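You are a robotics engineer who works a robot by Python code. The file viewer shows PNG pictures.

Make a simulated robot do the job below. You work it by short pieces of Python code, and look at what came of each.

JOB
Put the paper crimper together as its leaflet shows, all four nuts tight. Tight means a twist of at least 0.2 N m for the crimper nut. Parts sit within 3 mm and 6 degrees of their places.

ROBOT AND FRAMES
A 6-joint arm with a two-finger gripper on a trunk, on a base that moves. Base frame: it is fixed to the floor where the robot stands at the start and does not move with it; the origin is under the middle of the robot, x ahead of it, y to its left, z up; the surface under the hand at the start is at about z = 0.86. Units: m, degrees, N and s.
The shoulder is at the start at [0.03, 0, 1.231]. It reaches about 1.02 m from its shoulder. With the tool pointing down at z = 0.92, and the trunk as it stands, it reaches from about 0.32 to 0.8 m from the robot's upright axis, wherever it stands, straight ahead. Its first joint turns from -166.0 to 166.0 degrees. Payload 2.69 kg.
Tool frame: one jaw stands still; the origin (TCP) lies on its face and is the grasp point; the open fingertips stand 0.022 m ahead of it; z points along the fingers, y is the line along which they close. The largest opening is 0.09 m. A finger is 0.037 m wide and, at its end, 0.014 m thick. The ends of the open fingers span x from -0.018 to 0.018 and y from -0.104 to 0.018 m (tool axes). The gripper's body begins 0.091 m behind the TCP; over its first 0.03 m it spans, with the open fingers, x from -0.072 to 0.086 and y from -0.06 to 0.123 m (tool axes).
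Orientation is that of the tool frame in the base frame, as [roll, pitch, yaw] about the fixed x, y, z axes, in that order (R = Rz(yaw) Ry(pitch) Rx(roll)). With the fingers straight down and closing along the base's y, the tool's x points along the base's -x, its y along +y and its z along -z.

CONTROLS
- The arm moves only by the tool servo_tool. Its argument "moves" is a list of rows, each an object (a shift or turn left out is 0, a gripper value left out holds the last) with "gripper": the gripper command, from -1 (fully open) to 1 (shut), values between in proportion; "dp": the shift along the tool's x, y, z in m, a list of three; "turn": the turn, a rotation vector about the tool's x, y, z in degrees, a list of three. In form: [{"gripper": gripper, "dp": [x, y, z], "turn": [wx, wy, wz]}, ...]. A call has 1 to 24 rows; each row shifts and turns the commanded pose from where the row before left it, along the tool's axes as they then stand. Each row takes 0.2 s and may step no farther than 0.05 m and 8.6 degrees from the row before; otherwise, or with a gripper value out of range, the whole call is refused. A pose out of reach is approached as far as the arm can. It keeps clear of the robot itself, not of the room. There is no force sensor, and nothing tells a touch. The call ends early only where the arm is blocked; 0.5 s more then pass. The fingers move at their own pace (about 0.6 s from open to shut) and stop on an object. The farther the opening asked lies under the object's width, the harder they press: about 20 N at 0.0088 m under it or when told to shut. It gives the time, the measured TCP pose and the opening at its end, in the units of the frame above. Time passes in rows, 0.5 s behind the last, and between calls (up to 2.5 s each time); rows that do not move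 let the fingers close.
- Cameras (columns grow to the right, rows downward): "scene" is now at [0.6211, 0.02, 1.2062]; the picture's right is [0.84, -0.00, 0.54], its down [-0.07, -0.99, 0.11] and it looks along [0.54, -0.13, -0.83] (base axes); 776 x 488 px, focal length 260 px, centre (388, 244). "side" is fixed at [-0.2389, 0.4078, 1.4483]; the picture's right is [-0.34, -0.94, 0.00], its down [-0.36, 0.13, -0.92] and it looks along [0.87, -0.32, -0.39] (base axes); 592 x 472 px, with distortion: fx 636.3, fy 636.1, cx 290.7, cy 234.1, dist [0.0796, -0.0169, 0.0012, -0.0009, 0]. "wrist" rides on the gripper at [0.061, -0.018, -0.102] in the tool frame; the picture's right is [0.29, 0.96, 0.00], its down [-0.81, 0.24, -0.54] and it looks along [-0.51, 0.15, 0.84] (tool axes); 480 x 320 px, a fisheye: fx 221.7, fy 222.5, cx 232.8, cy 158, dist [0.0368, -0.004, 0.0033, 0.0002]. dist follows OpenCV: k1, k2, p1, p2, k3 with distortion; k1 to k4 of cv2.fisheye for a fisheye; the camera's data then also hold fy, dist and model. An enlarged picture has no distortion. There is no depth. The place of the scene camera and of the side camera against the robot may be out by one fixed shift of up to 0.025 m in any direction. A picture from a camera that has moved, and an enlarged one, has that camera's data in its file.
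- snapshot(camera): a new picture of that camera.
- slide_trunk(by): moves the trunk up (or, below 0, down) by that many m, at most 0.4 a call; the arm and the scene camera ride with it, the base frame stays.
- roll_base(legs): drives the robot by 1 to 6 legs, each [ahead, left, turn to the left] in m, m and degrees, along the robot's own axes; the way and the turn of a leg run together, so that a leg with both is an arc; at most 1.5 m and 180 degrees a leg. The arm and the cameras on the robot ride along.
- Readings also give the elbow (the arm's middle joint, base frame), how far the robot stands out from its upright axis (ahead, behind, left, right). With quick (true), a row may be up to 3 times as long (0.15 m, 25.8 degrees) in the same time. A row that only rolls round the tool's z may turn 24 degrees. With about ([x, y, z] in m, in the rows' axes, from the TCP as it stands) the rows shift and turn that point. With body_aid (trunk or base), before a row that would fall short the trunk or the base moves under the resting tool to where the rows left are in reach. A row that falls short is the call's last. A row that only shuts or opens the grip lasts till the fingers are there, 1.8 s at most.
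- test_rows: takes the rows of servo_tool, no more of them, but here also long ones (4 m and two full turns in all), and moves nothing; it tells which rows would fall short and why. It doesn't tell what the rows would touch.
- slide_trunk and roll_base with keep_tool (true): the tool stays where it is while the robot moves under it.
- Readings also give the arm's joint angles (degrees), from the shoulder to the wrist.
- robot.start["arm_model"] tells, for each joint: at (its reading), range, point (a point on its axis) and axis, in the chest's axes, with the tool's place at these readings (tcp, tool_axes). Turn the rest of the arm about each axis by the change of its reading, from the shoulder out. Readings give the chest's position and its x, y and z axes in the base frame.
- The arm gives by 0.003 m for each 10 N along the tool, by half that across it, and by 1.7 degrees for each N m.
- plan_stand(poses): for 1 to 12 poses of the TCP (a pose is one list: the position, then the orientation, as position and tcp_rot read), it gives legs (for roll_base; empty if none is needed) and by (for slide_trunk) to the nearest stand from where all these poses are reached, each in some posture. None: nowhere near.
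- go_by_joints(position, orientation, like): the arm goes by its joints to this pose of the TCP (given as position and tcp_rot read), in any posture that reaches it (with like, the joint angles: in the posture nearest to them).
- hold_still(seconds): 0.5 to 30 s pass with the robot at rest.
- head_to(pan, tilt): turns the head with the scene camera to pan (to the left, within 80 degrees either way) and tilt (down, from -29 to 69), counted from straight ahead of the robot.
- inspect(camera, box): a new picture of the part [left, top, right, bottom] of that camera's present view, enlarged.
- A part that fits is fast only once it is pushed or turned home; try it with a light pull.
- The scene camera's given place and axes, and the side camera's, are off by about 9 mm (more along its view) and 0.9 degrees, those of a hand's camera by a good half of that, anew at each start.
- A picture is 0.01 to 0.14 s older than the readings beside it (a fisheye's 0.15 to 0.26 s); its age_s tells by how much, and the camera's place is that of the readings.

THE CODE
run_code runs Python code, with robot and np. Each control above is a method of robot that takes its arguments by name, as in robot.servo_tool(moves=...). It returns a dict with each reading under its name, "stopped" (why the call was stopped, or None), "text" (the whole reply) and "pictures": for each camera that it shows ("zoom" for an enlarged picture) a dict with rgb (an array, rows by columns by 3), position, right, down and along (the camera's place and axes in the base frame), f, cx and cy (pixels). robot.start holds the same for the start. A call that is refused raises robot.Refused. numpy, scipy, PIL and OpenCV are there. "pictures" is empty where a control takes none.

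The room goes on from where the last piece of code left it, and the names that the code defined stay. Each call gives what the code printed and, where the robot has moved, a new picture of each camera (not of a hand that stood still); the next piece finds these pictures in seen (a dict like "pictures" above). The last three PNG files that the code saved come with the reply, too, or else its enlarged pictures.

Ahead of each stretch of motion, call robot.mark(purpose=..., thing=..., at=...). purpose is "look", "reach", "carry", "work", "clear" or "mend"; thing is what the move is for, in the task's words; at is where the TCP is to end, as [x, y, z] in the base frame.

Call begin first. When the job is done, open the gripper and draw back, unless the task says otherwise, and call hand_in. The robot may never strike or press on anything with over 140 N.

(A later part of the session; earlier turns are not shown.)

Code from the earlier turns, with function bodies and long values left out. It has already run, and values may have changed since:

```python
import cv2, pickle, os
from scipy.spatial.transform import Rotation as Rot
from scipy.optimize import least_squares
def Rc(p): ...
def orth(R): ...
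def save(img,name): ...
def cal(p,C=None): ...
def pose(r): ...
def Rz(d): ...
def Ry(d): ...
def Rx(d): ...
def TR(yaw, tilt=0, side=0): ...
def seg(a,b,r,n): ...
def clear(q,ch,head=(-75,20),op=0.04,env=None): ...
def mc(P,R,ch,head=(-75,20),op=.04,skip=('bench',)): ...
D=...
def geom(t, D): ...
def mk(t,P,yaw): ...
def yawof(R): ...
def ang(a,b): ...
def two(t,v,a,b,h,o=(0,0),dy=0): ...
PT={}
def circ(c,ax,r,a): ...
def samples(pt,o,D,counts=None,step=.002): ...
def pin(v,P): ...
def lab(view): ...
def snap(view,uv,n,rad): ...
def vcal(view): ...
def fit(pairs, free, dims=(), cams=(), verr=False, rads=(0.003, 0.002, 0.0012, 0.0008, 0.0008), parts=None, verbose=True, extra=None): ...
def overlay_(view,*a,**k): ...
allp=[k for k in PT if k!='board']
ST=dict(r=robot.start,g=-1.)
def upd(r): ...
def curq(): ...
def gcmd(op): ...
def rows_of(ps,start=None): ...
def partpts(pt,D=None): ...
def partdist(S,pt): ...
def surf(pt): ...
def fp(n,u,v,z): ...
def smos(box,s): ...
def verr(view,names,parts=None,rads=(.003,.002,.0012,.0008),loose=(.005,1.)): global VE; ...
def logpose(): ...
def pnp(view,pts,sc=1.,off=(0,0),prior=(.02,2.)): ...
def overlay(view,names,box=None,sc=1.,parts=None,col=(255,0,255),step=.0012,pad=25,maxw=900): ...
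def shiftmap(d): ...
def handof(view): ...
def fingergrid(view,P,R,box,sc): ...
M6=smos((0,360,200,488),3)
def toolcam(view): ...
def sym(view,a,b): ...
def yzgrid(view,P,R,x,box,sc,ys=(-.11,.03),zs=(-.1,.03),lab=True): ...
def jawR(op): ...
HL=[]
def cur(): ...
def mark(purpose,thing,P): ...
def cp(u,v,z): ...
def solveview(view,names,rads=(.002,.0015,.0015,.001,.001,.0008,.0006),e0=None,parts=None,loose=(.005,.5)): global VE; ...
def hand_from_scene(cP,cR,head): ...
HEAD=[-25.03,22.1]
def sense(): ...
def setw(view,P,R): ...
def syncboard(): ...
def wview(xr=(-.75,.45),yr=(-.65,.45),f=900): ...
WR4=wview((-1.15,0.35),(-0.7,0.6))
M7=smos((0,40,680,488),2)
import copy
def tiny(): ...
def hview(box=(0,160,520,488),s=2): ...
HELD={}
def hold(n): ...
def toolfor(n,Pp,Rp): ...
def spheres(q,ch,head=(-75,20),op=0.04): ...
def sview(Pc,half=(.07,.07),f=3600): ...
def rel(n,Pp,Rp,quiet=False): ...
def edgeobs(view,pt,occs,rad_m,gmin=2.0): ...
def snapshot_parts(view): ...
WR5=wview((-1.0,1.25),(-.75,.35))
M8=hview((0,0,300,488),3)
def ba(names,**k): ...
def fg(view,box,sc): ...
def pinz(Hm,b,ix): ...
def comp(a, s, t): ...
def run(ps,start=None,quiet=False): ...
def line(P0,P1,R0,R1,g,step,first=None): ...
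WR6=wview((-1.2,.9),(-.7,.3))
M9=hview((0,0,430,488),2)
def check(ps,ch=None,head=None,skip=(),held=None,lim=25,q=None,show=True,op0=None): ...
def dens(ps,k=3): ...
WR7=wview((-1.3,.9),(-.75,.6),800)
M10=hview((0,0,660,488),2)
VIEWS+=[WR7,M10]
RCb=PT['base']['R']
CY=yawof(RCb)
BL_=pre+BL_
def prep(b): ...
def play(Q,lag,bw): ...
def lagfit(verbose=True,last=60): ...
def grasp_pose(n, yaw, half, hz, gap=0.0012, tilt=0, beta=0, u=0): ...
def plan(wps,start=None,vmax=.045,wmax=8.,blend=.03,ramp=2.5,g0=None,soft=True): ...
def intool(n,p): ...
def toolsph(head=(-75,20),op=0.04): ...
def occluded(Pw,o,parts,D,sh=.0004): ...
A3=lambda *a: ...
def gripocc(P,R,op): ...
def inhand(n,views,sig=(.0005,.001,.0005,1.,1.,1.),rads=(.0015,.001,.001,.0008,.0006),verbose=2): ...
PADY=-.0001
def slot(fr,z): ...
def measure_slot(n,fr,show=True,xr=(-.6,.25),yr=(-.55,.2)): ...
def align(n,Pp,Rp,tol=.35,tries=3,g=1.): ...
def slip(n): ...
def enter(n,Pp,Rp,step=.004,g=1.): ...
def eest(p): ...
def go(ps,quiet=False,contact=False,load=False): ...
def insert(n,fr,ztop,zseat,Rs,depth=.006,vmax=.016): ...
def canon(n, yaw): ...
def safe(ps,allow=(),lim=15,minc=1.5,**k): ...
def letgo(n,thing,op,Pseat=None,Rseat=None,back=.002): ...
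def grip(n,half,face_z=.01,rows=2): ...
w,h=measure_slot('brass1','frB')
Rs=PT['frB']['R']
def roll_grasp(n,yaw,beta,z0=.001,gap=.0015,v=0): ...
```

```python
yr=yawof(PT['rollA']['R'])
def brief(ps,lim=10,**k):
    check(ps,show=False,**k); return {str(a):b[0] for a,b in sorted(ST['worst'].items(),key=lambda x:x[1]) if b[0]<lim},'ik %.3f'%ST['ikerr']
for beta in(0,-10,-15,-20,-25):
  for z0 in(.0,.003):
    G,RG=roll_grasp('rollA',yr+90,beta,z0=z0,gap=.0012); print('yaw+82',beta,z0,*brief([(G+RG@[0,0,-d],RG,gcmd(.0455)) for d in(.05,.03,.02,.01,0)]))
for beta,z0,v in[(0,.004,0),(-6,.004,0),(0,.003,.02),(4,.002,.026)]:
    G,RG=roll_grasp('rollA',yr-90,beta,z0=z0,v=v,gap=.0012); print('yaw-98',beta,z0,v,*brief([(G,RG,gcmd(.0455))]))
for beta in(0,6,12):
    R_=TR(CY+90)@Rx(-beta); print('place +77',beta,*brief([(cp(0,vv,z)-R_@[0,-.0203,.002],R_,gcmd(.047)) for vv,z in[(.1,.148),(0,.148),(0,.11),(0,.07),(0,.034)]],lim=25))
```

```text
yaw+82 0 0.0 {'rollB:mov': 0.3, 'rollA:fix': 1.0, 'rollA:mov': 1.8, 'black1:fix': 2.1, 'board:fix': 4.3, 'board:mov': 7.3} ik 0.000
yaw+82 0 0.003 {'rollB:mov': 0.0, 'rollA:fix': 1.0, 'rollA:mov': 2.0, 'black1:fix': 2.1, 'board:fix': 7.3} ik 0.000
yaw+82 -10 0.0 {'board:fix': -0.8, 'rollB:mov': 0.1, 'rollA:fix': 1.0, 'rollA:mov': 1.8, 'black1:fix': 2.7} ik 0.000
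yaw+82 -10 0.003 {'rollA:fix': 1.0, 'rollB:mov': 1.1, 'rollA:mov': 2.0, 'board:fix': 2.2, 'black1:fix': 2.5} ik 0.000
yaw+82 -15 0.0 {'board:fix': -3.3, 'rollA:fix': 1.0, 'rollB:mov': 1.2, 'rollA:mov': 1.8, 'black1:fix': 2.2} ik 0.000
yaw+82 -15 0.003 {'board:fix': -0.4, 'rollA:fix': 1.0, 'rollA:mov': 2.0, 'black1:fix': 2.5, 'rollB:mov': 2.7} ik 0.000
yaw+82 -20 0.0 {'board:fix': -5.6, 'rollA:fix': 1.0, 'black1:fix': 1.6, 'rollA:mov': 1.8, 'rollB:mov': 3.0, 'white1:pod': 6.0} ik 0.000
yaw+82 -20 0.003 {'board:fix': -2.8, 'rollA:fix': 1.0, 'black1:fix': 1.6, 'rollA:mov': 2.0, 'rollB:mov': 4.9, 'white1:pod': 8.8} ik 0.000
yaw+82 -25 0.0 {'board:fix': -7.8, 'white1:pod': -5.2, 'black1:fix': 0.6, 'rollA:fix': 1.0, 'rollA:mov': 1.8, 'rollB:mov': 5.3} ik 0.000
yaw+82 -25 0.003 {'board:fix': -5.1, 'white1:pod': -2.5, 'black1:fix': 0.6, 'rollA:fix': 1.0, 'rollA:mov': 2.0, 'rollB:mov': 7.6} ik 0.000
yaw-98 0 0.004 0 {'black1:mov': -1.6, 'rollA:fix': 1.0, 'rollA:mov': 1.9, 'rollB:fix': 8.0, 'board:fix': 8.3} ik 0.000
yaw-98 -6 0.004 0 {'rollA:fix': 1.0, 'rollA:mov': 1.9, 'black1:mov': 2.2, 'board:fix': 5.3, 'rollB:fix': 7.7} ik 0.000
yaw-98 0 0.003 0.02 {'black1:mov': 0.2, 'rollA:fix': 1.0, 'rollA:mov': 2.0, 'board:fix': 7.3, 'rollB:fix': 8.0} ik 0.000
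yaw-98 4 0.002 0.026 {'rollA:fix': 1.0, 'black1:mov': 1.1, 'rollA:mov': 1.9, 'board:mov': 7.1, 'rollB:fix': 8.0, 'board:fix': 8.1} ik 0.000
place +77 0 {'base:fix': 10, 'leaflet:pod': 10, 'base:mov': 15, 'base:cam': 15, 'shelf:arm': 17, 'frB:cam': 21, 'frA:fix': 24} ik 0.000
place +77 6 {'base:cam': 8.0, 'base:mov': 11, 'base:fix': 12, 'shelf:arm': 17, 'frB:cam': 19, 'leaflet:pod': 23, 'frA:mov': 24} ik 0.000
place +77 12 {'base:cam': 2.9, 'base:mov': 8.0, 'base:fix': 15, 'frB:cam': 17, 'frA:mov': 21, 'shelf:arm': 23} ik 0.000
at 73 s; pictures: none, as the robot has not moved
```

```python
for beta,z0 in[(-6,.003),(-7,.003),(-8,.002),(-6,.004),(-9,.002)]:
  for op in(.046,.049):
    G,RG=roll_grasp('rollA',yr-90,beta,z0=z0,gap=.002); print(beta,z0,op,*brief([(G+[0,0,d],RG,gcmd(op)) for d in(.04,.02,.01,0)],lim=14))
```

```text
-6 0.003 0.046 {'rollA:fix': 0.5, 'rollA:mov': 1.6, 'black1:mov': 1.8, 'board:fix': 4.2, 'rollB:fix': 6.8, 'wall:pod': 10} ik 0.000
-6 0.003 0.049 {'black1:mov': -0.3, 'rollA:fix': 0.5, 'board:fix': 4.2, 'rollA:mov': 4.3, 'rollB:fix': 6.8, 'wall:pod': 10} ik 0.000
-7 0.003 0.046 {'rollA:fix': 0.2, 'rollA:mov': 1.6, 'black1:mov': 2.2, 'board:fix': 3.6, 'rollB:fix': 6.7, 'wall:pod': 7.7} ik 0.000
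-7 0.003 0.049 {'black1:mov': 0.1, 'rollA:fix': 0.2, 'board:fix': 3.6, 'rollA:mov': 4.3, 'rollB:fix': 6.7, 'wall:pod': 7.7} ik 0.000
-8 0.002 0.046 {'rollA:fix': -0.4, 'rollA:mov': 1.5, 'black1:mov': 1.9, 'board:fix': 2.1, 'wall:pod': 5.3, 'rollB:fix': 6.6} ik 0.000
-8 0.002 0.049 {'rollA:fix': -0.4, 'black1:mov': -0.2, 'board:fix': 2.1, 'rollA:mov': 4.2, 'wall:pod': 5.3, 'rollB:fix': 6.6} ik 0.000
-6 0.004 0.046 {'rollA:fix': 0.8, 'rollA:mov': 1.6, 'black1:mov': 2.5, 'board:fix': 5.2, 'rollB:fix': 6.9, 'wall:pod': 10} ik 0.000
-6 0.004 0.049 {'black1:mov': 0.4, 'rollA:fix': 0.8, 'rollA:mov': 4.5, 'board:fix': 5.2, 'rollB:fix': 6.9, 'wall:pod': 10} ik 0.000
-9 0.002 0.046 {'rollA:fix': -0.7, 'rollA:mov': 1.5, 'board:fix': 1.6, 'black1:mov': 2.1, 'wall:pod': 2.7, 'rollB:fix': 6.5} ik 0.000
-9 0.002 0.049 {'rollA:fix': -0.7, 'black1:mov': 0.1, 'board:fix': 1.6, 'wall:pod': 2.7, 'rollA:mov': 4.2, 'rollB:fix': 6.5} ik 0.000
at 73 s; pictures: none, as the robot has not moved
```

```python
letgo('brass1','second brass bearing',.031,slot('frB',D['fS']),Rs)
P,R=cur(); G,RG=roll_grasp('rollA',yr-90,-5,z0=.004,gap=.002); Gp=G+RG@[0,0,-.032]
wp=[(P+[0,0,.10],R,.031),(cp(-.005,-.02,.152),R,.035),(cp(-.01,.12,.152),TR(CY-12,0),.04),(np.array([.868,-.02,.985]),TR(-75,0),.046),(G+RG@[0,0,-.06],RG,.047),(Gp,RG,.047)]
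ps=plan(wp,vmax=.045,blend=[.008,.03,.04,.04,.015])
if safe(ps,allow=('brass1',),lim=18):
    mark('reach','long-shaft roller',G); r=go(ps); print('axis in tool',intool('rollA',(0,0,0)),RG.T@(fp('rollA',0,0,0)-Gp)*1000)
```

```text
opened 0.031
rows 38 ik err 0.0000 q end [ -4.  56.  52.   1.  77. 102.] max dq [2. 2. 3. 0. 3. 5.] {'brass1:fix': (1.9, 0), 'brass1:mov': (4.5, 0), 'frB:fix': (5.5, 0), 'frB:mov': (7.5, 4), 'rollA:fix': (8.0, 37), 'wall:pod': (8.8, 33), 'base:mov': (9.7, 15), 'rollB:fix': (12, 37), 'base:fix': (13, 12), 'rollA:mov': (13, 37), 'shelf:arm': (16, 11)}
t 78.7 pos [0.8899 0.0531 0.9276] err uvz [1.8 0.5 0.4] deg [-0.2   0.09  0.1 ] open 0.0463 q [-4, 55, 0, 53, 1, 76, 102] chest z 1.0524
axis in tool [ -0.1454 -24.0782  36.5605] [  0.     -22.3522  36.    ]
at 79 s; pictures: scene, wrist, side
```

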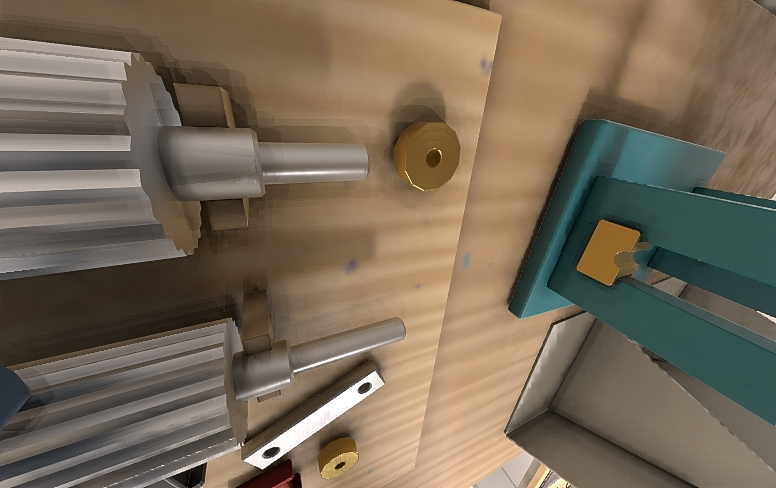

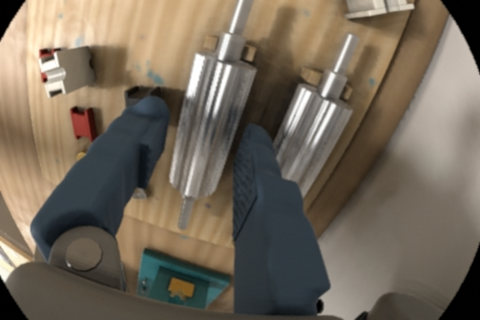

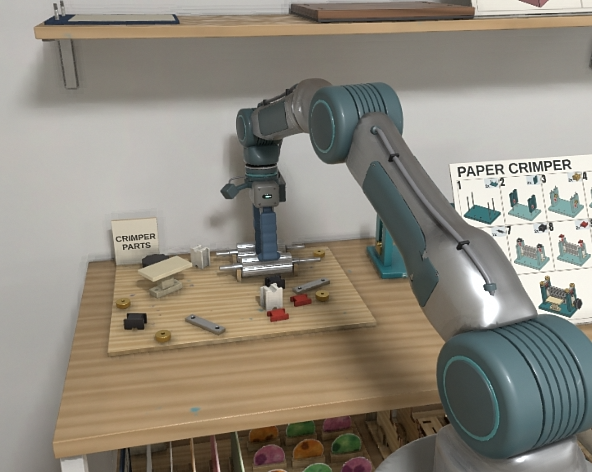

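```python
def eest(p,R=None):
    R=cur()[1] if R is None else R
    bs=[(i,b) for i,b in enumerate(BL_) if not(b.get('load') or b.get('stopped'))]
    E=np.array([np.r_[b['P']-b['cs'][-1][0],Rot.from_matrix(b['R']@b['cs'][-1][1].T).as_rotvec()] for _,b in bs]); w0=np.array([(.4 if b.get('contact') else 1)*.985**(len(BL_)-1-i) for i,b in bs])
    A=np.vstack([np.c_[np.eye(3),b['R']]*np.sqrt(w) for (_,b),w in zip(bs,w0)]+[np.eye(6)*.25]); out=[]
    K=np.array([(np.exp(-(np.linalg.norm(b['P']-p)/.08)**2)+(1.5*np.exp(-(np.linalg.norm(b['P']-p)/.05)**2) if i==len(BL_)-1 else 0))*np.exp(-(np.linalg.norm(b['R']-R)/.8)**2) for i,b in bs])*w0
    for s in(slice(0,3),slice(3,6)):
        x=np.linalg.lstsq(A,np.r_[(E[:,s]*np.sqrt(w0)[:,None]).ravel(),np.zeros(6)],rcond=None)[0]
        res=E[:,s]-np.array([x[:3]+b['R']@x[3:] for _,b in bs]); out.append(x[:3]+R@x[3:]+K@res/(K.sum()+.7))
    return np.concatenate(out)
def go(ps,quiet=False,contact=False,load=False):
    out=[]
    for p,r,g in ps: e=eest(p,r); out.append((p-e[:3],Rot.from_rotvec(-e[3:]).as_matrix()@r,g))
    r=run(out,start=ST['cmd'],quiet=True); P,R=cur(); BL_[-1].update(contact=contact,load=load); ST['aim']=ps[-1][:2]
    if not quiet: print('t',r['t'],'pos',P,'err uvz',(RCb.T@(P-ps[-1][0])*1000).round(1),'deg',np.degrees(Rot.from_matrix(R@ps[-1][1].T).as_rotvec()).round(2),'open',r['opening'],'q',np.round(r['joint angles']).astype(int).tolist(),'chest z',r['chest position'][2])
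    return r
sense(); WR8=wview((-1.2,.8),(-.75,.7),800); M11=hview((0,0,776,488),2)
loose=[k for k in allp if k not in('frA','frB','brass1','brass2')]
solveview(WR8,loose); solveview(M11,loose)
for v in(WR8,M11): snapshot_parts(v); v['err']*=0
VIEWS=[v for v in VIEWS if not(v is w or v is h)]+[WR8,M11]
pb=PT['base']['P'].copy()
ba(loose,rads=(.0015,.001,.0008,.0006),extra=pinz); print((PT['base']['P']-pb)*1000,PT['rollA']['P'],PT['knob']['P']); PT['base']['P']=pb; PT['base']['R']=RCb.copy()
print('axis in tool',intool('rollA',(0,0,0)))
save(overlay(M11,['rollA','rollB','frA','brass2','base','nutB','strap2'],box=(0,0,1552,976),sc=.65),'a.png')
```

```text
err [-0.74  2.1  -0.01] [-0.2  -0.07  0.02] cam [ 884.8  123.5 1037.2] n 643 mad 0.145
err [ 0.1   0.06 -0.09] [-0.08  0.11 -0.08] cam [935.3 -22.  966.5] n 575 mad 0.142
scene [  8.78   0.49   4.01   5.93   1.   -17.42 -11.86  -2.21  -3.87]
side [ 6.23  6.79 -8.8   1.25 -2.48  0.92]
wrist [-3.04 -2.59 -8.44  4.14 -4.07 -2.  ]
view err [('s', 0.07), ('s', 0.02), ('s', 0.02), ('s', 0.03), ('s', 0.03), ('s', 0.04), ('w', 0.09), ('w', 0.1), ('w', 0.07), ('w', 0.18), ('s', 0.07), ('w', 0.15), ('s', 0.04), ('w', 0.07), ('s', 0.04), ('w', 0.13), ('s', 0.02), ('w', 0.21), ('s', 0.03), ('w', 0.11), ('s', 0.02)]
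[ 0.2507 -0.2158 -0.9044] [0.8632 0.0564 0.8931] [0.9544 0.2626 0.8678]
axis in tool [ -0.2504 -23.7341  36.7117]
at 79 s; pictures: a.png
```

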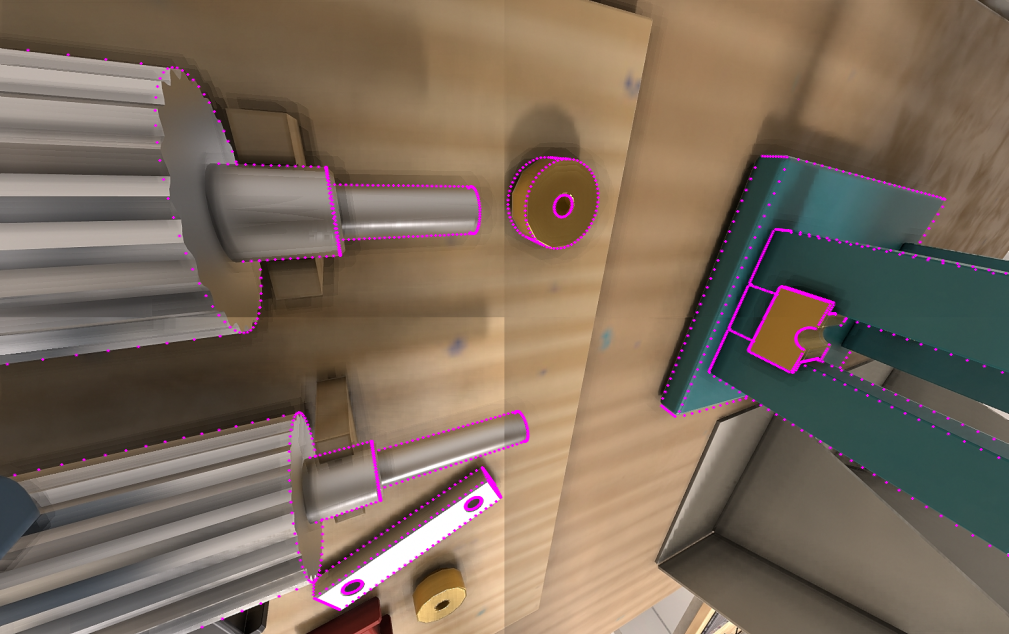

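```python
print(WR8['err'])
save(overlay(WR8,loose,box=(150,0,1600,900),sc=.8),'a.png')
for n in ['rollA','rollB','white1','red2','black1','white2','red1']:
    b0=copy.deepcopy(PT[n]); fit([(WR8,[n])],{n:'xy'},rads=(.003,.002,.001,.0008),verbose=False); print(n,((PT[n]['P']-b0['P'])*1000).round(2),end='; '); PT[n].update(b0)
```

```text
[-0.0001  0.     -0.0001  0.0003  0.     -0.0002]
rollA [-0.04 -0.59  0.  ]; rollB [-0.2  -1.24  0.  ]; white1 [ 0.22 -1.52  0.  ]; red2 [ 0.14 -1.03  0.  ]; black1 [ 0.   -1.27  0.  ]; white2 [0. 0. 0.]; red1 [ 0.16 -1.21  0.  ];
at 79 s; pictures: a.png
```

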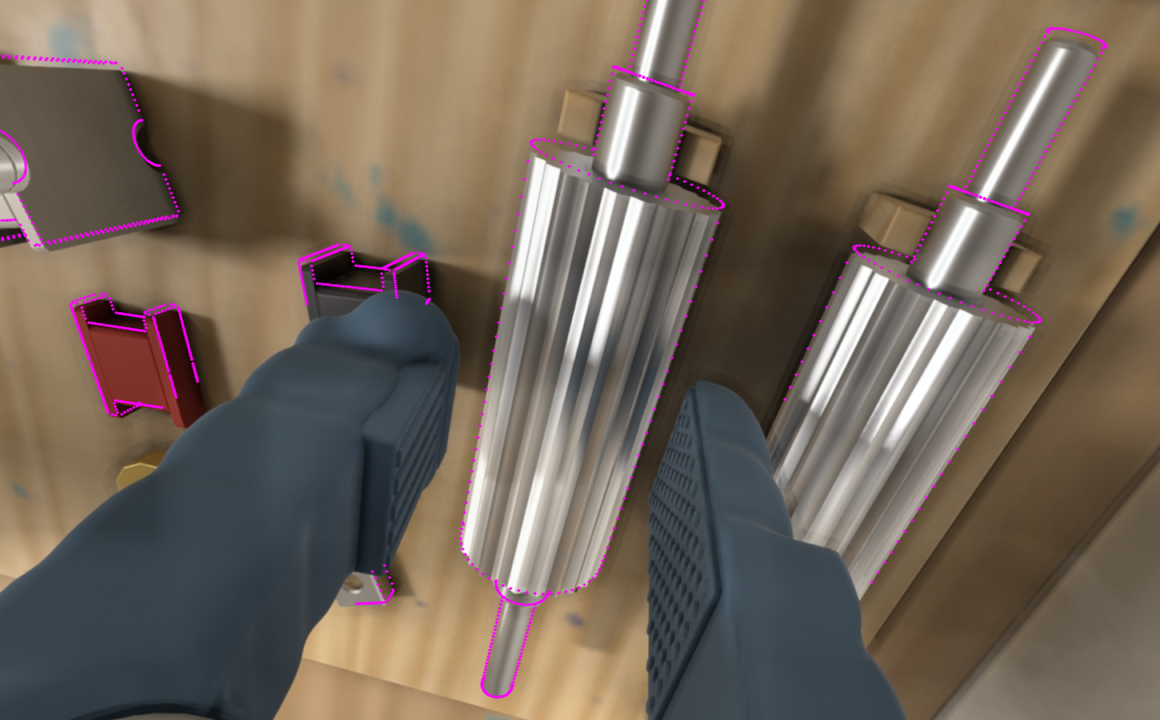

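```python
print(ST['r']['head pan, tilt'])
for P,R,Pr,Rr,_ in HL: pass
P,R=cur(); Pr,Rr=pose(ST['r']); print('reading-hand',(Pr-P)*1000,np.degrees(Rot.from_matrix(Rr@R.T).as_rotvec()))
pw=robot.snapshot(camera='wrist')['pictures']['wrist']; Pw,Rw=handof(pw); print('wristgiven-hand',(Pw-P)*1000,np.degrees(Rot.from_matrix(Rw@R.T).as_rotvec()))
for v in VIEWS:
    if v['cam']=='wrist':
        e0=v['err'].copy(); nm=[k for k in loose]; print('yaw %.0f'%(yawof(handof(v)[1])+180),end=' '); solveview(v,nm,rads=(.003,.002,.0015,.001,.0008,.0006),loose=(.005,.03),e0=[0,.001,0,0,0,0] if v is WR8 else None); v['free']=v['err']; v['err']=e0
```

```text
[-25.1, 22.1]
reading-hand [-0.3064  0.3313  1.0992] [0.0203 0.0416 0.0214]
wristgiven-hand [ 0.3842 -1.7556  0.1219] [-0.1376 -0.1429  0.0608]
yaw 360 err [0.25 0.49 0.23] [-0.02 -0.    0.02] cam [ 483.7 -101.1 1260.2] n 965 mad 0.246
yaw 0 err [0.58 0.29 0.14] [-0.02  0.    0.01] cam [ 483.4 -100.6 1261.8] n 958 mad 0.259
yaw 60 err [-0.1  -0.38 -0.03] [-0.01 -0.    0.01] cam [ 614.9 -139.4 1113.2] n 774 mad 0.165
yaw 60 err [ 0.07 -0.47  0.03] [ 0.  0. -0.] cam [634.5 -99.  998.7] n 405 mad 0.158
yaw 347 err [-0.22 -0.2  -0.2 ] [-0.02  0.   -0.  ] cam [ 722.5 -183.4 1136. ] n 793 mad 0.147
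yaw 347 err [-0.72  0.    0.9 ] [-0.  0.  0.] cam [ 722.  -183.2 1137.1] n 29 mad 0.180
yaw 347 err [-0.08  0.75  1.14] [-0.   -0.    0.02] cam [ 724.7 -184.6 1007.6] n 180 mad 0.271
yaw 45 err [-0.29  1.67  0.2 ] [-0.   -0.01  0.  ] cam [ 717.4   70.1 1007.2] n 592 mad 0.106
yaw 262 err [0.05 1.62 0.2 ] [0.01 0.   0.01] cam [ 885.3  122.9 1037.2] n 633 mad 0.116
at 79 s; pictures: none, as the robot has not moved
```

```python
ims=[]
Mx=hview((0,330,130,450),6)
for v in(M6,M7,M8,M9,M10,Mx):
    P,R=hand_from_scene(v['position'],orth(Rc(v)),HEAD); vv=cal(v); c=P+R@[-.0172,.0012,.021]; uv=pin(vv,c[None])[0]; k=1500/v['f']
    M=np.array([[k,0,120-k*uv[0]],[0,k,120-k*uv[1]]]); im=cv2.warpAffine(v['rgb'],M,(240,240),flags=cv2.INTER_CUBIC); im=cv2.convertScaleAbs(im,alpha=1.6)
    for ax,col in zip(np.eye(3),[(255,0,0),(0,255,0),(0,128,255)]):
        e=(pin(vv,(c+ax*.002)[None])[0]-uv)*k+120; cv2.line(im,(120,120),tuple(np.round(e).astype(int)),col,1,cv2.LINE_AA)
    ims.append(im)
save(np.hstack(ims),'a.png')
```

```text
at 79 s; pictures: a.png
```

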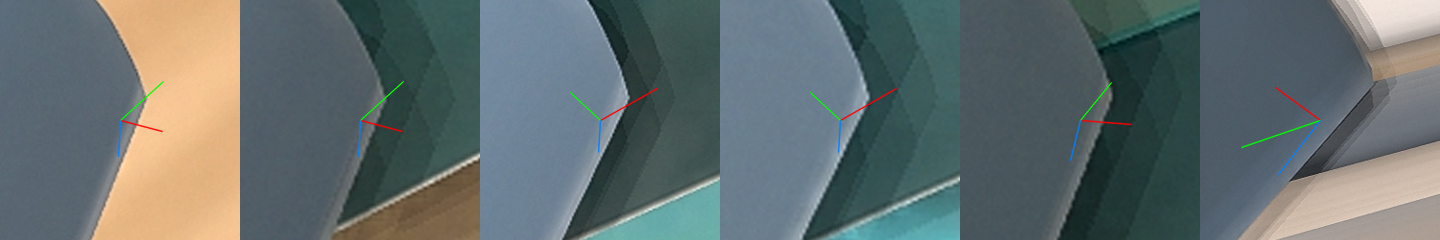

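```python
vs=(M6,M7,M8,M9,M10,Mx); offs=[(26,-21),(24,-21),(28,-22),(28,-21),(31,-24),(52,-43)]; ob=[]
for v,o in zip(vs,offs):
    P,R=hand_from_scene(v['position'],orth(Rc(v)),HEAD); vv=cal(v); ob.append((P,R,vv,pin(vv,(P+R@[-.0172,.0012,.021])[None])[0]+np.array(o)*v['f']/1500))
def f(x): return np.concatenate([(pin(dict(vv,position=vv['position']+[x[3],x[4],0]),(P+R@x[:3])[None])[0]-uv)*1500/vv['f'] for P,R,vv,uv in ob]+[[(x[2]-.021)/.001*2]])
s=least_squares(f,[-.0172,.0012,.021,0,0],x_scale=.001); print(s.x*1000,s.fun.round(1))
WR7['err']*=0; save(overlay(WR7,loose+['frB'],box=(100,0,1760,900),sc=.75,parts=WR7['parts']),'a.png')
```

```text
[-17.8488   1.2937  21.9817  -0.0949   0.1812] [-2.2 -2.4 -0.2 -2.4  4.4 -1.6  4.5 -2.6 -5.7  0.3 -0.9  6.9  2. ]
at 79 s; pictures: a.png
```

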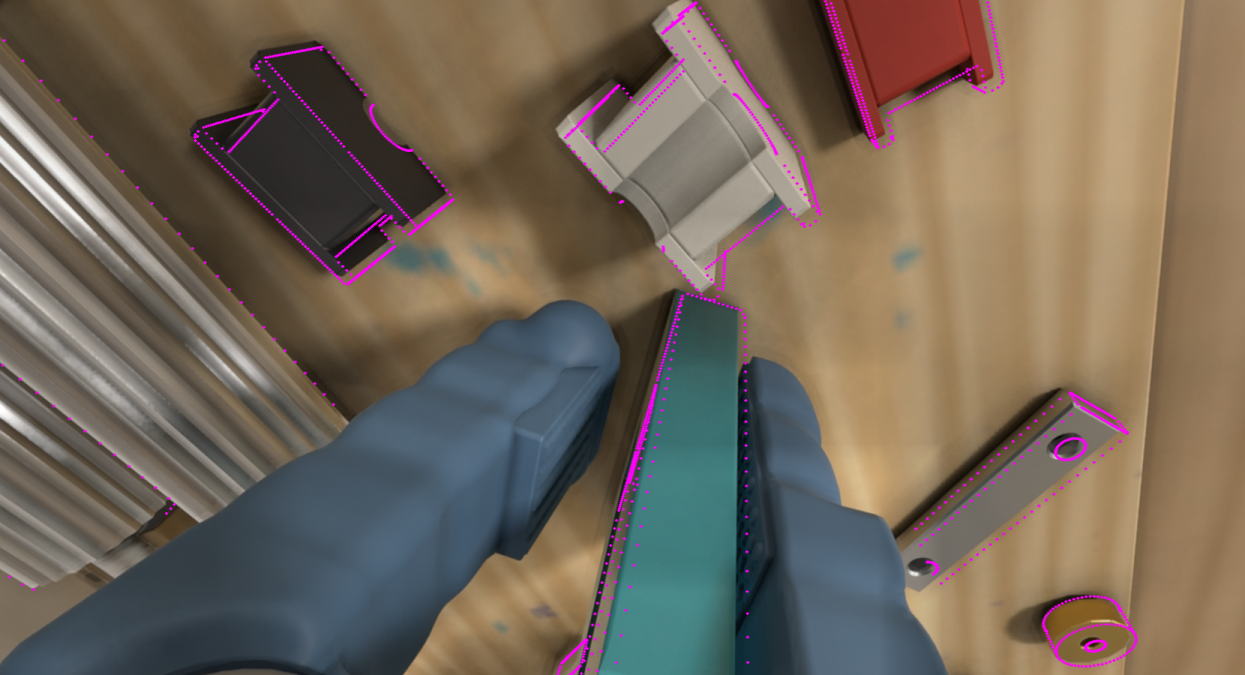

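```python
def settle(t=.5,quiet=False):
    Pb=cur()[0]; upd(robot.hold_still(seconds=t)); P,R=sense()
    for n in HELD: PT[n]['P']=P+R@HELD[n][0]; PT[n]['R']=R@HELD[n][1]
    BL_[-1]['P'],BL_[-1]['R']=P,R
    if not quiet: print('settled by',((P-Pb)*1000).round(2))
settle()
WR9=wview((-1.2,.8),(-.75,.3),800); solveview(WR9,loose,loose=(.005,.05))
print('axis in tool',intool('rollA',(0,0,0))); tiny()
```

```text
settled by [ 0.1  -0.21 -0.11]
err [ 0.11 -0.24 -0.18] [ 0. -0.  0.] cam [ 885.4  120.9 1036.7] n 579 mad 0.106
axis in tool [ -0.0524 -23.8754  36.6068]
at 79 s; pictures: scene, wrist, side, a.png
```

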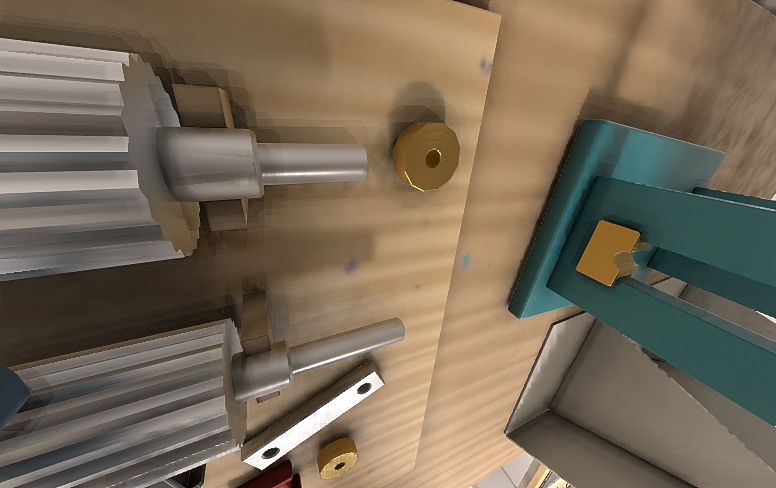

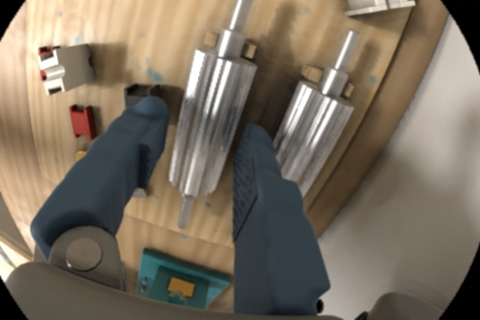

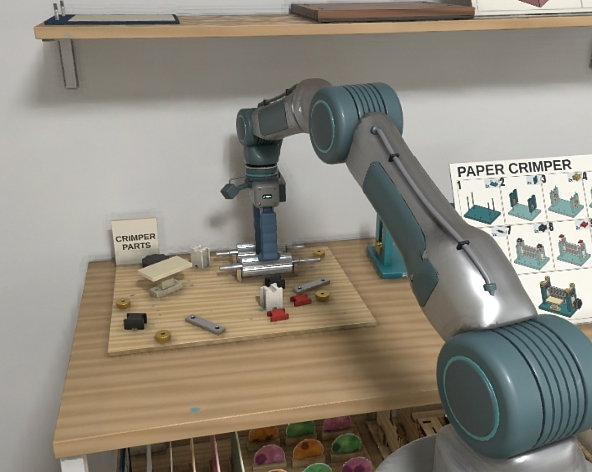

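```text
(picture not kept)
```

```python
snapshot_parts(WR9); WR9['err']*=0
VIEWS=[v for v in VIEWS if not any(v is x for x in(WR6,WR7,WR8))]+[WR9]
for v in(WR4,WR5): v['stale']=True
pb=PT['base']['P'].copy(); ba(loose,rads=(.001,.0008,.0006),extra=pinz); print((PT['base']['P']-pb)*1000); PT['base']['P']=pb; PT['base']['R']=RCb.copy()
yr=yawof(PT['rollA']['R']); G,RG=roll_grasp('rollA',yr-90,-5,z0=.004,gap=.0018)
ps=plan([(G+RG@[0,0,-.018],RG,.047),(G,RG,.047)],vmax=.014,ramp=1.5,blend=.005)
if safe(ps,allow=('rollA',),lim=10,minc=1.):
    r=go(ps); d=intool('rollA',(0,0,0)); print('axis in tool',d)
    P,R=cur(); Pg=P+R@[0,d[1]/1000+D['rR']-PADY+.0003,0]
    if abs(d[1]+22.2)<1.5 and abs(d[2]-4)<1.5:
        r=go([(Pg,R,ST['g']),(Pg,R,1.),(Pg,R,1.)],contact=True); hold('rollA'); print(intool('rollA',(0,0,0)))
tiny()
```

```text
scene [  8.76   0.48   3.97   6.26   0.93 -17.66 -11.99  -1.95  -3.87]
side [ 6.24  6.11 -9.15  0.64 -2.72  0.63]
wrist [-2.98 -2.83 -8.41  3.79 -3.75 -2.56]
view err [('s', 0.06), ('s', 0.04), ('s', 0.01), ('s', 0.04), ('s', 0.04), ('s', 0.04), ('w', 0.09), ('w', 0.11), ('w', 0.03), ('w', 0.1), ('s', 0.07), ('w', 0.07), ('s', 0.03), ('w', 0.04), ('s', 0.04), ('s', 0.03), ('s', 0.07), ('s', 0.04), ('w', 0.07)]
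[ 0.167   0.1311 -0.77  ]
rows 10 ik err 0.0000 q end [ -4.  57.  55.   1.  72. 102.] max dq [0. 0. 1. 0. 1. 0.] {'black1:mov': (1.3, 9), 'rollA:fix': (1.6, 4), 'rollA:mov': (2.6, 6), 'board:fix': (5.7, 9), 'rollB:fix': (7.0, 2), 'wall:pod': (9.0, 0)}
t 80.5 pos [0.8857 0.0539 0.8957] err uvz [0.4 0.3 0.5] deg [-0.21  0.08  0.09] open 0.0463 q [-4, 56, 0, 56, 1, 72, 102] chest z 1.0524
axis in tool [ -0.2266 -22.4977   4.5972]
t 81.8 pos [0.8832 0.0536 0.8946] err uvz [-0.6 -0.6 -1.3] deg [ 0.36  0.09 -0.04] open 0.0379 q [-4, 56, 0, 57, 1, 72, 101] chest z 1.0524
[  0.2956 -20.1234   3.3256]
at 82 s; pictures: scene, wrist, side, a.png
```

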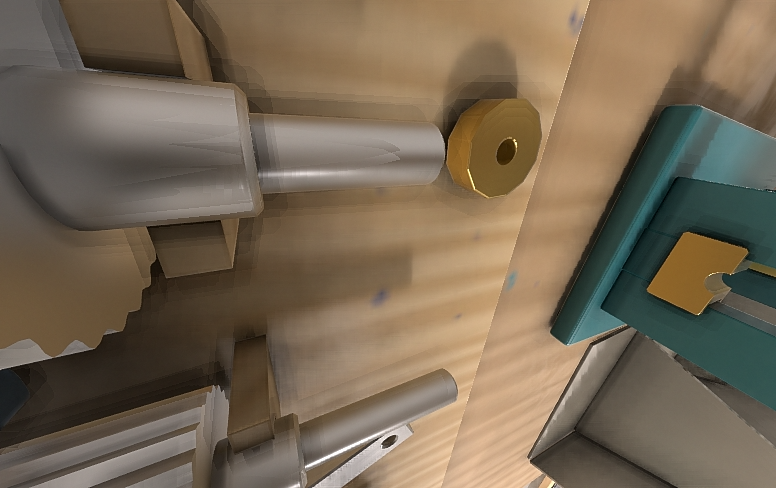

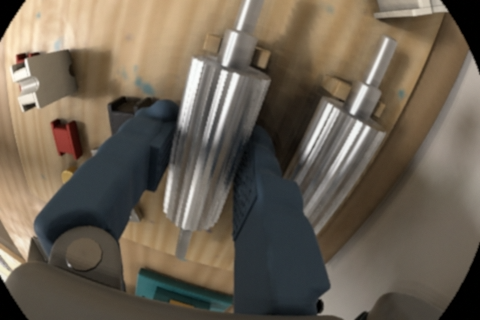

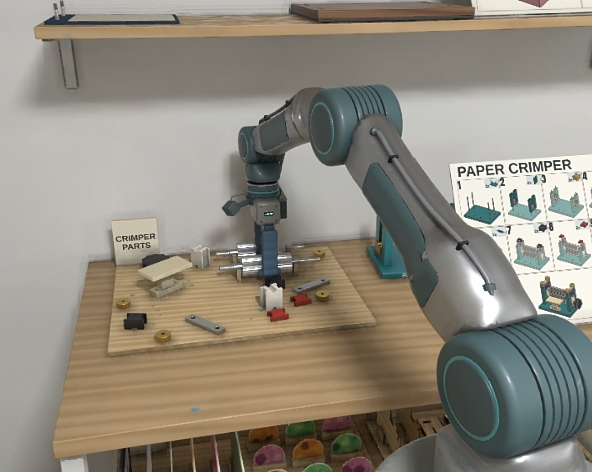

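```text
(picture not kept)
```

```python
def rollfit(n,w=None,h=None,sig=(.0007,.001,.0015,.01,1.5,1.5)):
    w=w or wview((-.6,.35),(-.75,.6),700); h=h or hview((0,280,520,488),2)
    old=HELD[n]; P,R=cur()
    inhand(n,[w,h],sig=(sig[0],sig[1],sig[2],sig[3],sig[4],sig[5]),rads=(.003,.002,.0015,.001,.0008),verbose=1); return w,h
mark('carry','long-shaft roller',cp(.02,0,.037))
P,R=cur(); r=go(plan([(P+[0,0,.022],R)],vmax=.012,ramp=2,soft=False),load=True)
w,h=rollfit('rollA'); print(intool('rollA',(0,0,0)))
save(np.hstack([cv2.resize(overlay(w,['rollA'],box=(0,0,665,945)),(293,416),interpolation=cv2.INTER_AREA),overlay(h,['rollA'],box=(0,0,1040,416))]),'a.png')
```

```text
t 82.9 pos [0.8834 0.0542 0.9165] err uvz [ 0.1  0.6 -0.1] deg [-0.07 -0.1   0.04] open 0.0379 q [-4, 54, 0, 57, 1, 74, 102] chest z 1.0524
rollA   [863.5  57.6 914.9] [-0.08 -0.11 -7.97] n 228 mad 0.09 sd 
moved in hand mm [0.37 0.12 0.03] deg [-0.   -0.03  0.01]
[  0.6699 -20.0041   3.3507]
at 83 s; pictures: scene, wrist, side, a.png
```

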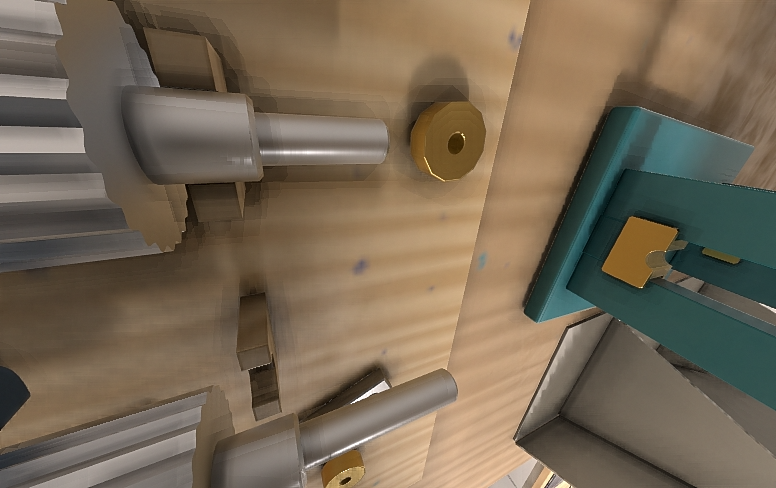

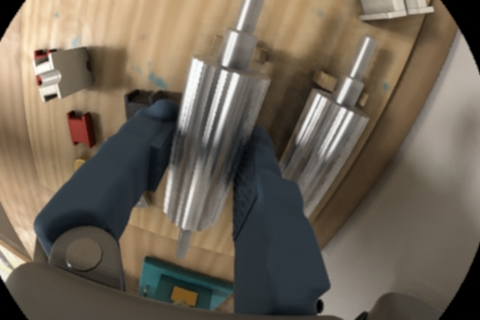

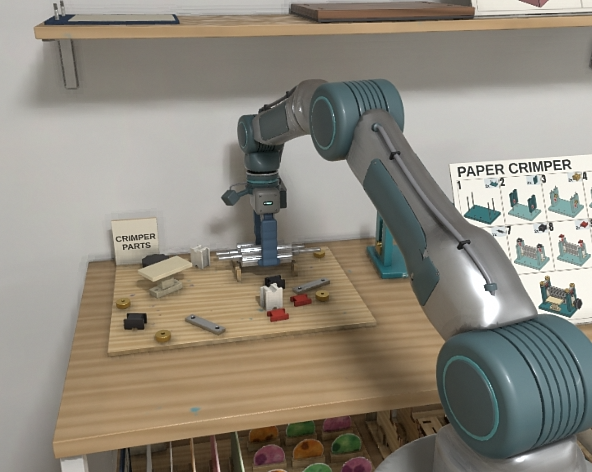

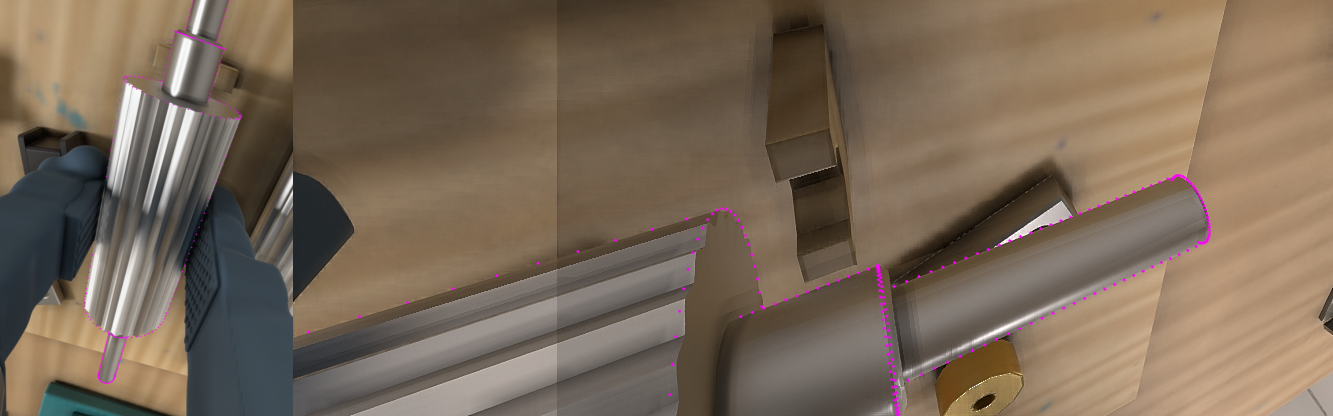

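```python
def axis_pose(n,z,lean,v=0):
    a,b=PT['frA']['P'],PT['frB']['P']; c=(a+b)/2; Rr=Rz(ang(b,a)-90); c=c+Rr@[0,v,0]; c[2]=PT['base']['P'][2]+z
    zt=HELD[n][1].T@[0,0,1]; th=np.degrees(np.arctan2(zt[0],-zt[2])); Rp=Rr@Ry(th-lean); return c,Rp
ZL=D['fS']+D['hbrass']
print(RCb.T@toolfor('rollA',*axis_pose('rollA',ZL,4))[1]@[0,0,1])
P,R=cur(); T=lambda z,lean,v=0:toolfor('rollA',*axis_pose('rollA',z,lean,v))
wp=[(P+[0,0,.04],R),T(.15,6,.19),T(.15,6,0.),T(.075,4)]
ps=plan(wp,vmax=.035,blend=[.03,.05,.012]); ok=safe(ps,allow=('board',),held='rollA',lim=20)
check(line(*[T(.075,4)[0],T(ZL,4)[0]],T(.075,4)[1],T(ZL,4)[1],1.,.005),held='rollA',lim=20,op0=.047)
```

```text
[ 0.0698  0.0022 -0.9976]
rows 32 ik err 0.0000 q end [23. 50. 60.  1. 66. 80.] max dq [1. 1. 1. 0. 1. 2.] {'frA/held': (6.6, 26), 'frB/held': (6.7, 31), 'base:mov': (12, 18), 'shelf:arm': (13, 15), 'rollB:fix': (14, 0), 'wall:pod': (15, 3), 'base:fix': (15, 18)}
rows 9 ik err 0.0000 q end [23. 52. 63.  1. 61. 79.] max dq [0. 0. 0. 0. 1. 0.] {'brass2/held': (-1.4, 8), 'brass1/held': (-1.1, 8), 'frA/held': (6.6, 0), 'frB/held': (6.7, 8), 'base:cam': (11, 8), 'base/held': (14, 8), 'base:mov': (16, 8), 'base:fix': (18, 8)}
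at 83 s; pictures: none, as the robot has not moved
```

```python
r=go(ps); w,h=rollfit('rollA')
c,Rp=axis_pose('rollA',ZL,4); rel('rollA',c,Rp)
for fr,br in(('frB','brass1'),):
    b0=copy.deepcopy(PT[br]); fit([(h,[br])],{br:'xyz'},rads=(.002,.001,.0008),verbose=2); print(br,RCb.T@(PT[br]['P']-b0['P'])*1000); PT[br].update(b0)
save(np.hstack([cv2.resize(overlay(w,['rollA','frA','brass2'],box=(0,0,665,945)),(293,416),interpolation=cv2.INTER_AREA),overlay(h,['rollA','frB','brass1'],box=(0,0,1040,416))]),'a.png')
```

```text
t 87.1 pos [ 0.8438 -0.2795  0.9538] err uvz [-0.5  0.5 -0.7] deg [ 0.03 -0.12  0.17] open 0.0375 q [23, 49, 0, 62, 1, 65, 79] chest z 1.0522
rollA   [ 824.6 -274.5  950.5] [  0.24  -9.29 -13.11] n 208 mad 0.10 sd 
moved in hand mm [-0.21  0.01 -1.47] deg [ 0.    0.18 -0.05]
rollA off target (u,v,z) mm [-0.59  0.23 41.88] deg [ 0.23 -0.11  0.24]
brass1  [ 812.6 -353.6  896.3] [  0.     0.   -13.09] n 68 mad 0.15 sd [4.29 1.06 4.91]
brass1 [ 5.9465 -0.0687  7.2202]
at 87 s; pictures: scene, wrist, side, a.png
```

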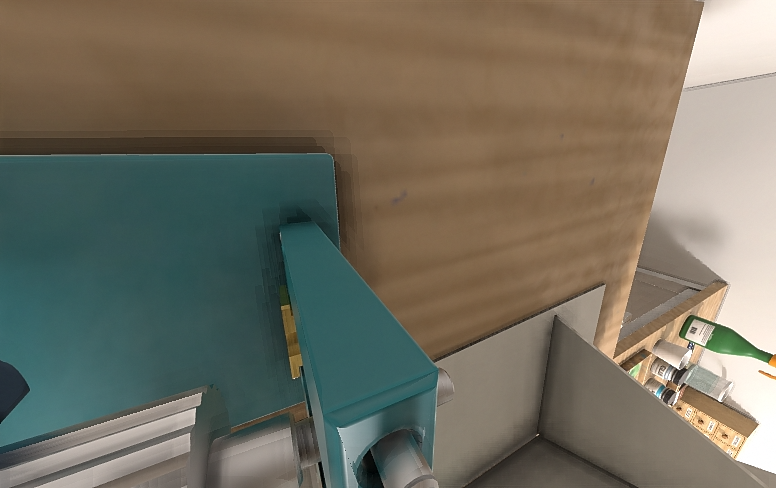

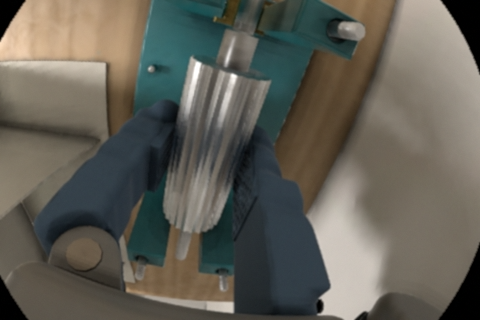

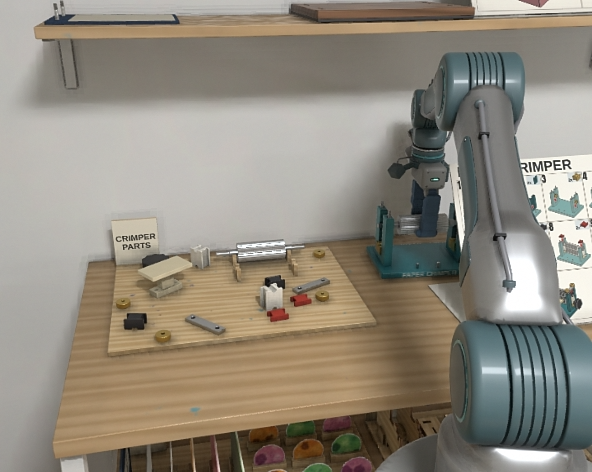

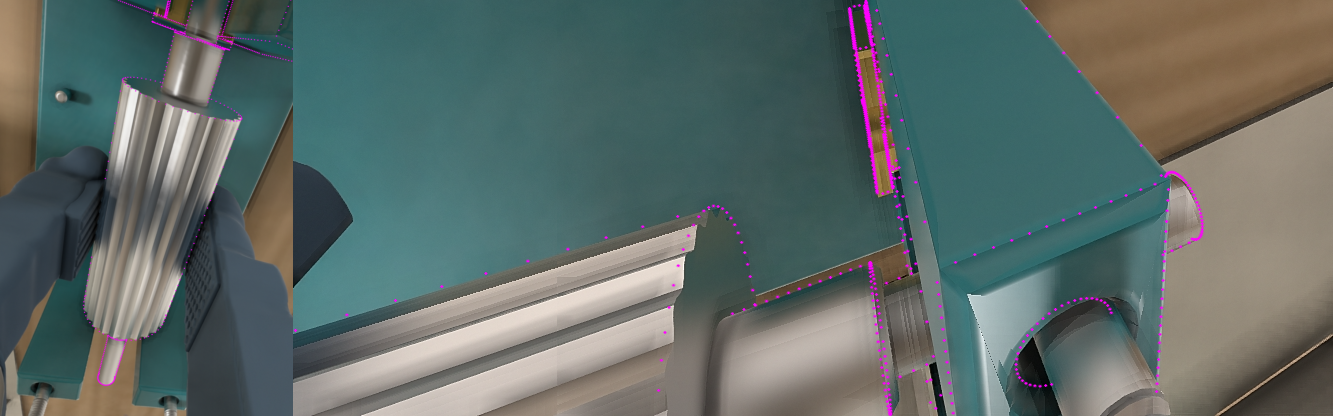

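```python
r=go(plan([T(ZL+.0003,4)],vmax=.012,ramp=2),contact=True); w,h=rollfit('rollA'); c,Rp=axis_pose('rollA',ZL,4); rel('rollA',c,Rp)
s_=sview(cp(0,.06,.05),(.06,.06)); save(overlay(s_,['rollA','frA','brass2'],sc=2),'a.png')
```

```text
t 88.6 pos [ 0.8445 -0.2808  0.9128] err uvz [ 0.4 -0.9  0.6] deg [ 0.16 -0.12  0.15] open 0.0375 q [23, 51, 0, 64, 1, 61, 79] chest z 1.0522
rollA   [ 825.2 -275.9  909.5] [  0.19  -9.27 -13.19] n 219 mad 0.10 sd 
moved in hand mm [-0.02 -0.03 -0.02] deg [ 0.   -0.    0.01]
rollA off target (u,v,z) mm [ 0.34 -0.95  0.88] deg [ 0.18 -0.08  0.15]
at 89 s; pictures: scene, wrist, side, a.png
```

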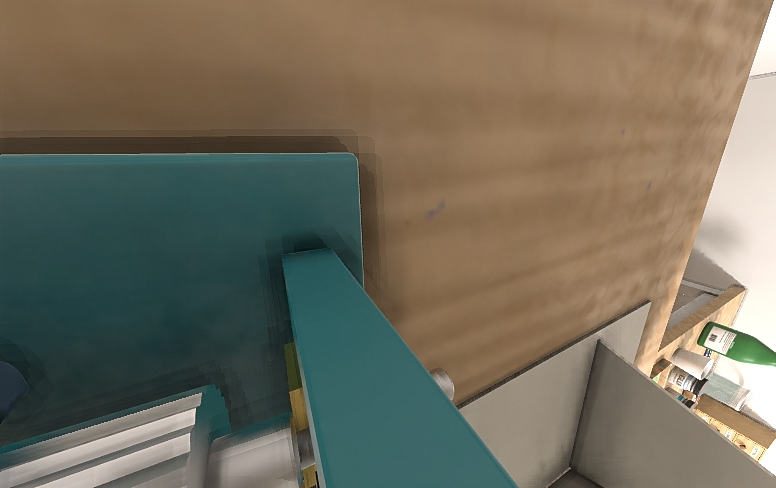

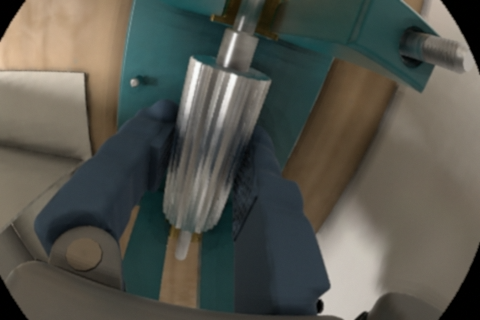

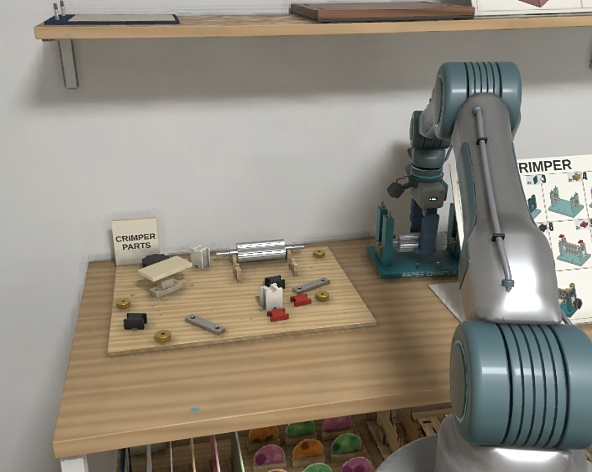

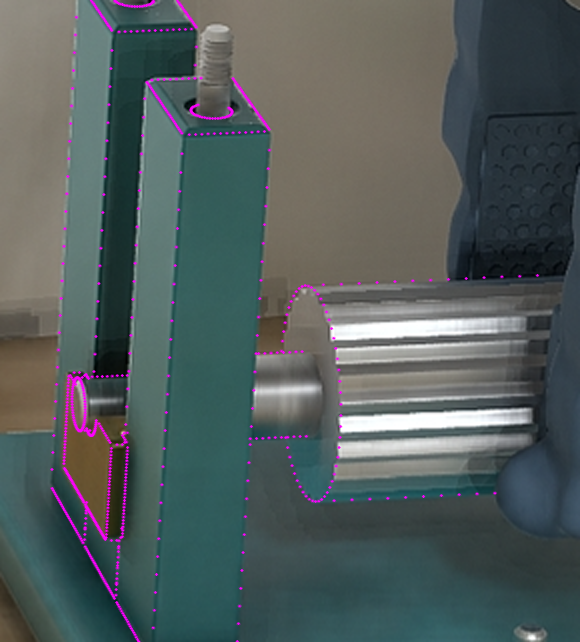

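```python
c,Rp=axis_pose('rollA',ZL+.0003,4); c=c+RCb@[0,-.0009,0]
letgo('rollA','long-shaft roller',.048,c,Rp)
P,R=cur(); yb=canon('white1',-80); G,RG=grasp_pose('white1',yb,D['bY'],.020,tilt=10,gap=.0015)
wp=[(P+[-.003,0,.112],R,.046),(cp(.0,.15,.152),TR(-98,4),.04),(G+RG@[0,.001,-.06],RG,.034),(G,RG,.033)]
ps=plan(wp,vmax=.045,blend=[.02,.05,.025])
if safe(ps,allow=('rollA','white1:fix'),lim=18):
    mark('reach','first white spacer',G); r=go(ps); print(intool('white1',(0,D['bY'],.02)))
```

```text
opened 0.0478
rows 32 ik err 0.0000 q end [-14.  35.  96. -13.  50. 101.] max dq [2. 2. 4. 1. 3. 1.] {'white1:fix': (1.3, 31), 'rollA:fix': (2.2, 0), 'rollA:mov': (3.0, 0), 'white1:mov': (6.1, 29), 'red1:mov': (11, 31), 'base:fix': (12, 9), 'base:mov': (13, 9), 'shelf:arm': (16, 11)}
t 94.4 pos [0.7481 0.0944 0.908 ] err uvz [ 0.2 -0.1 -0.6] deg [0.04 0.14 0.04] open 0.0334 q [-14, 34, 0, 97, -13, 49, 100] chest z 1.0523
[ 0.076  -1.7281 20.6568]
at 94 s; pictures: scene, wrist, side
```

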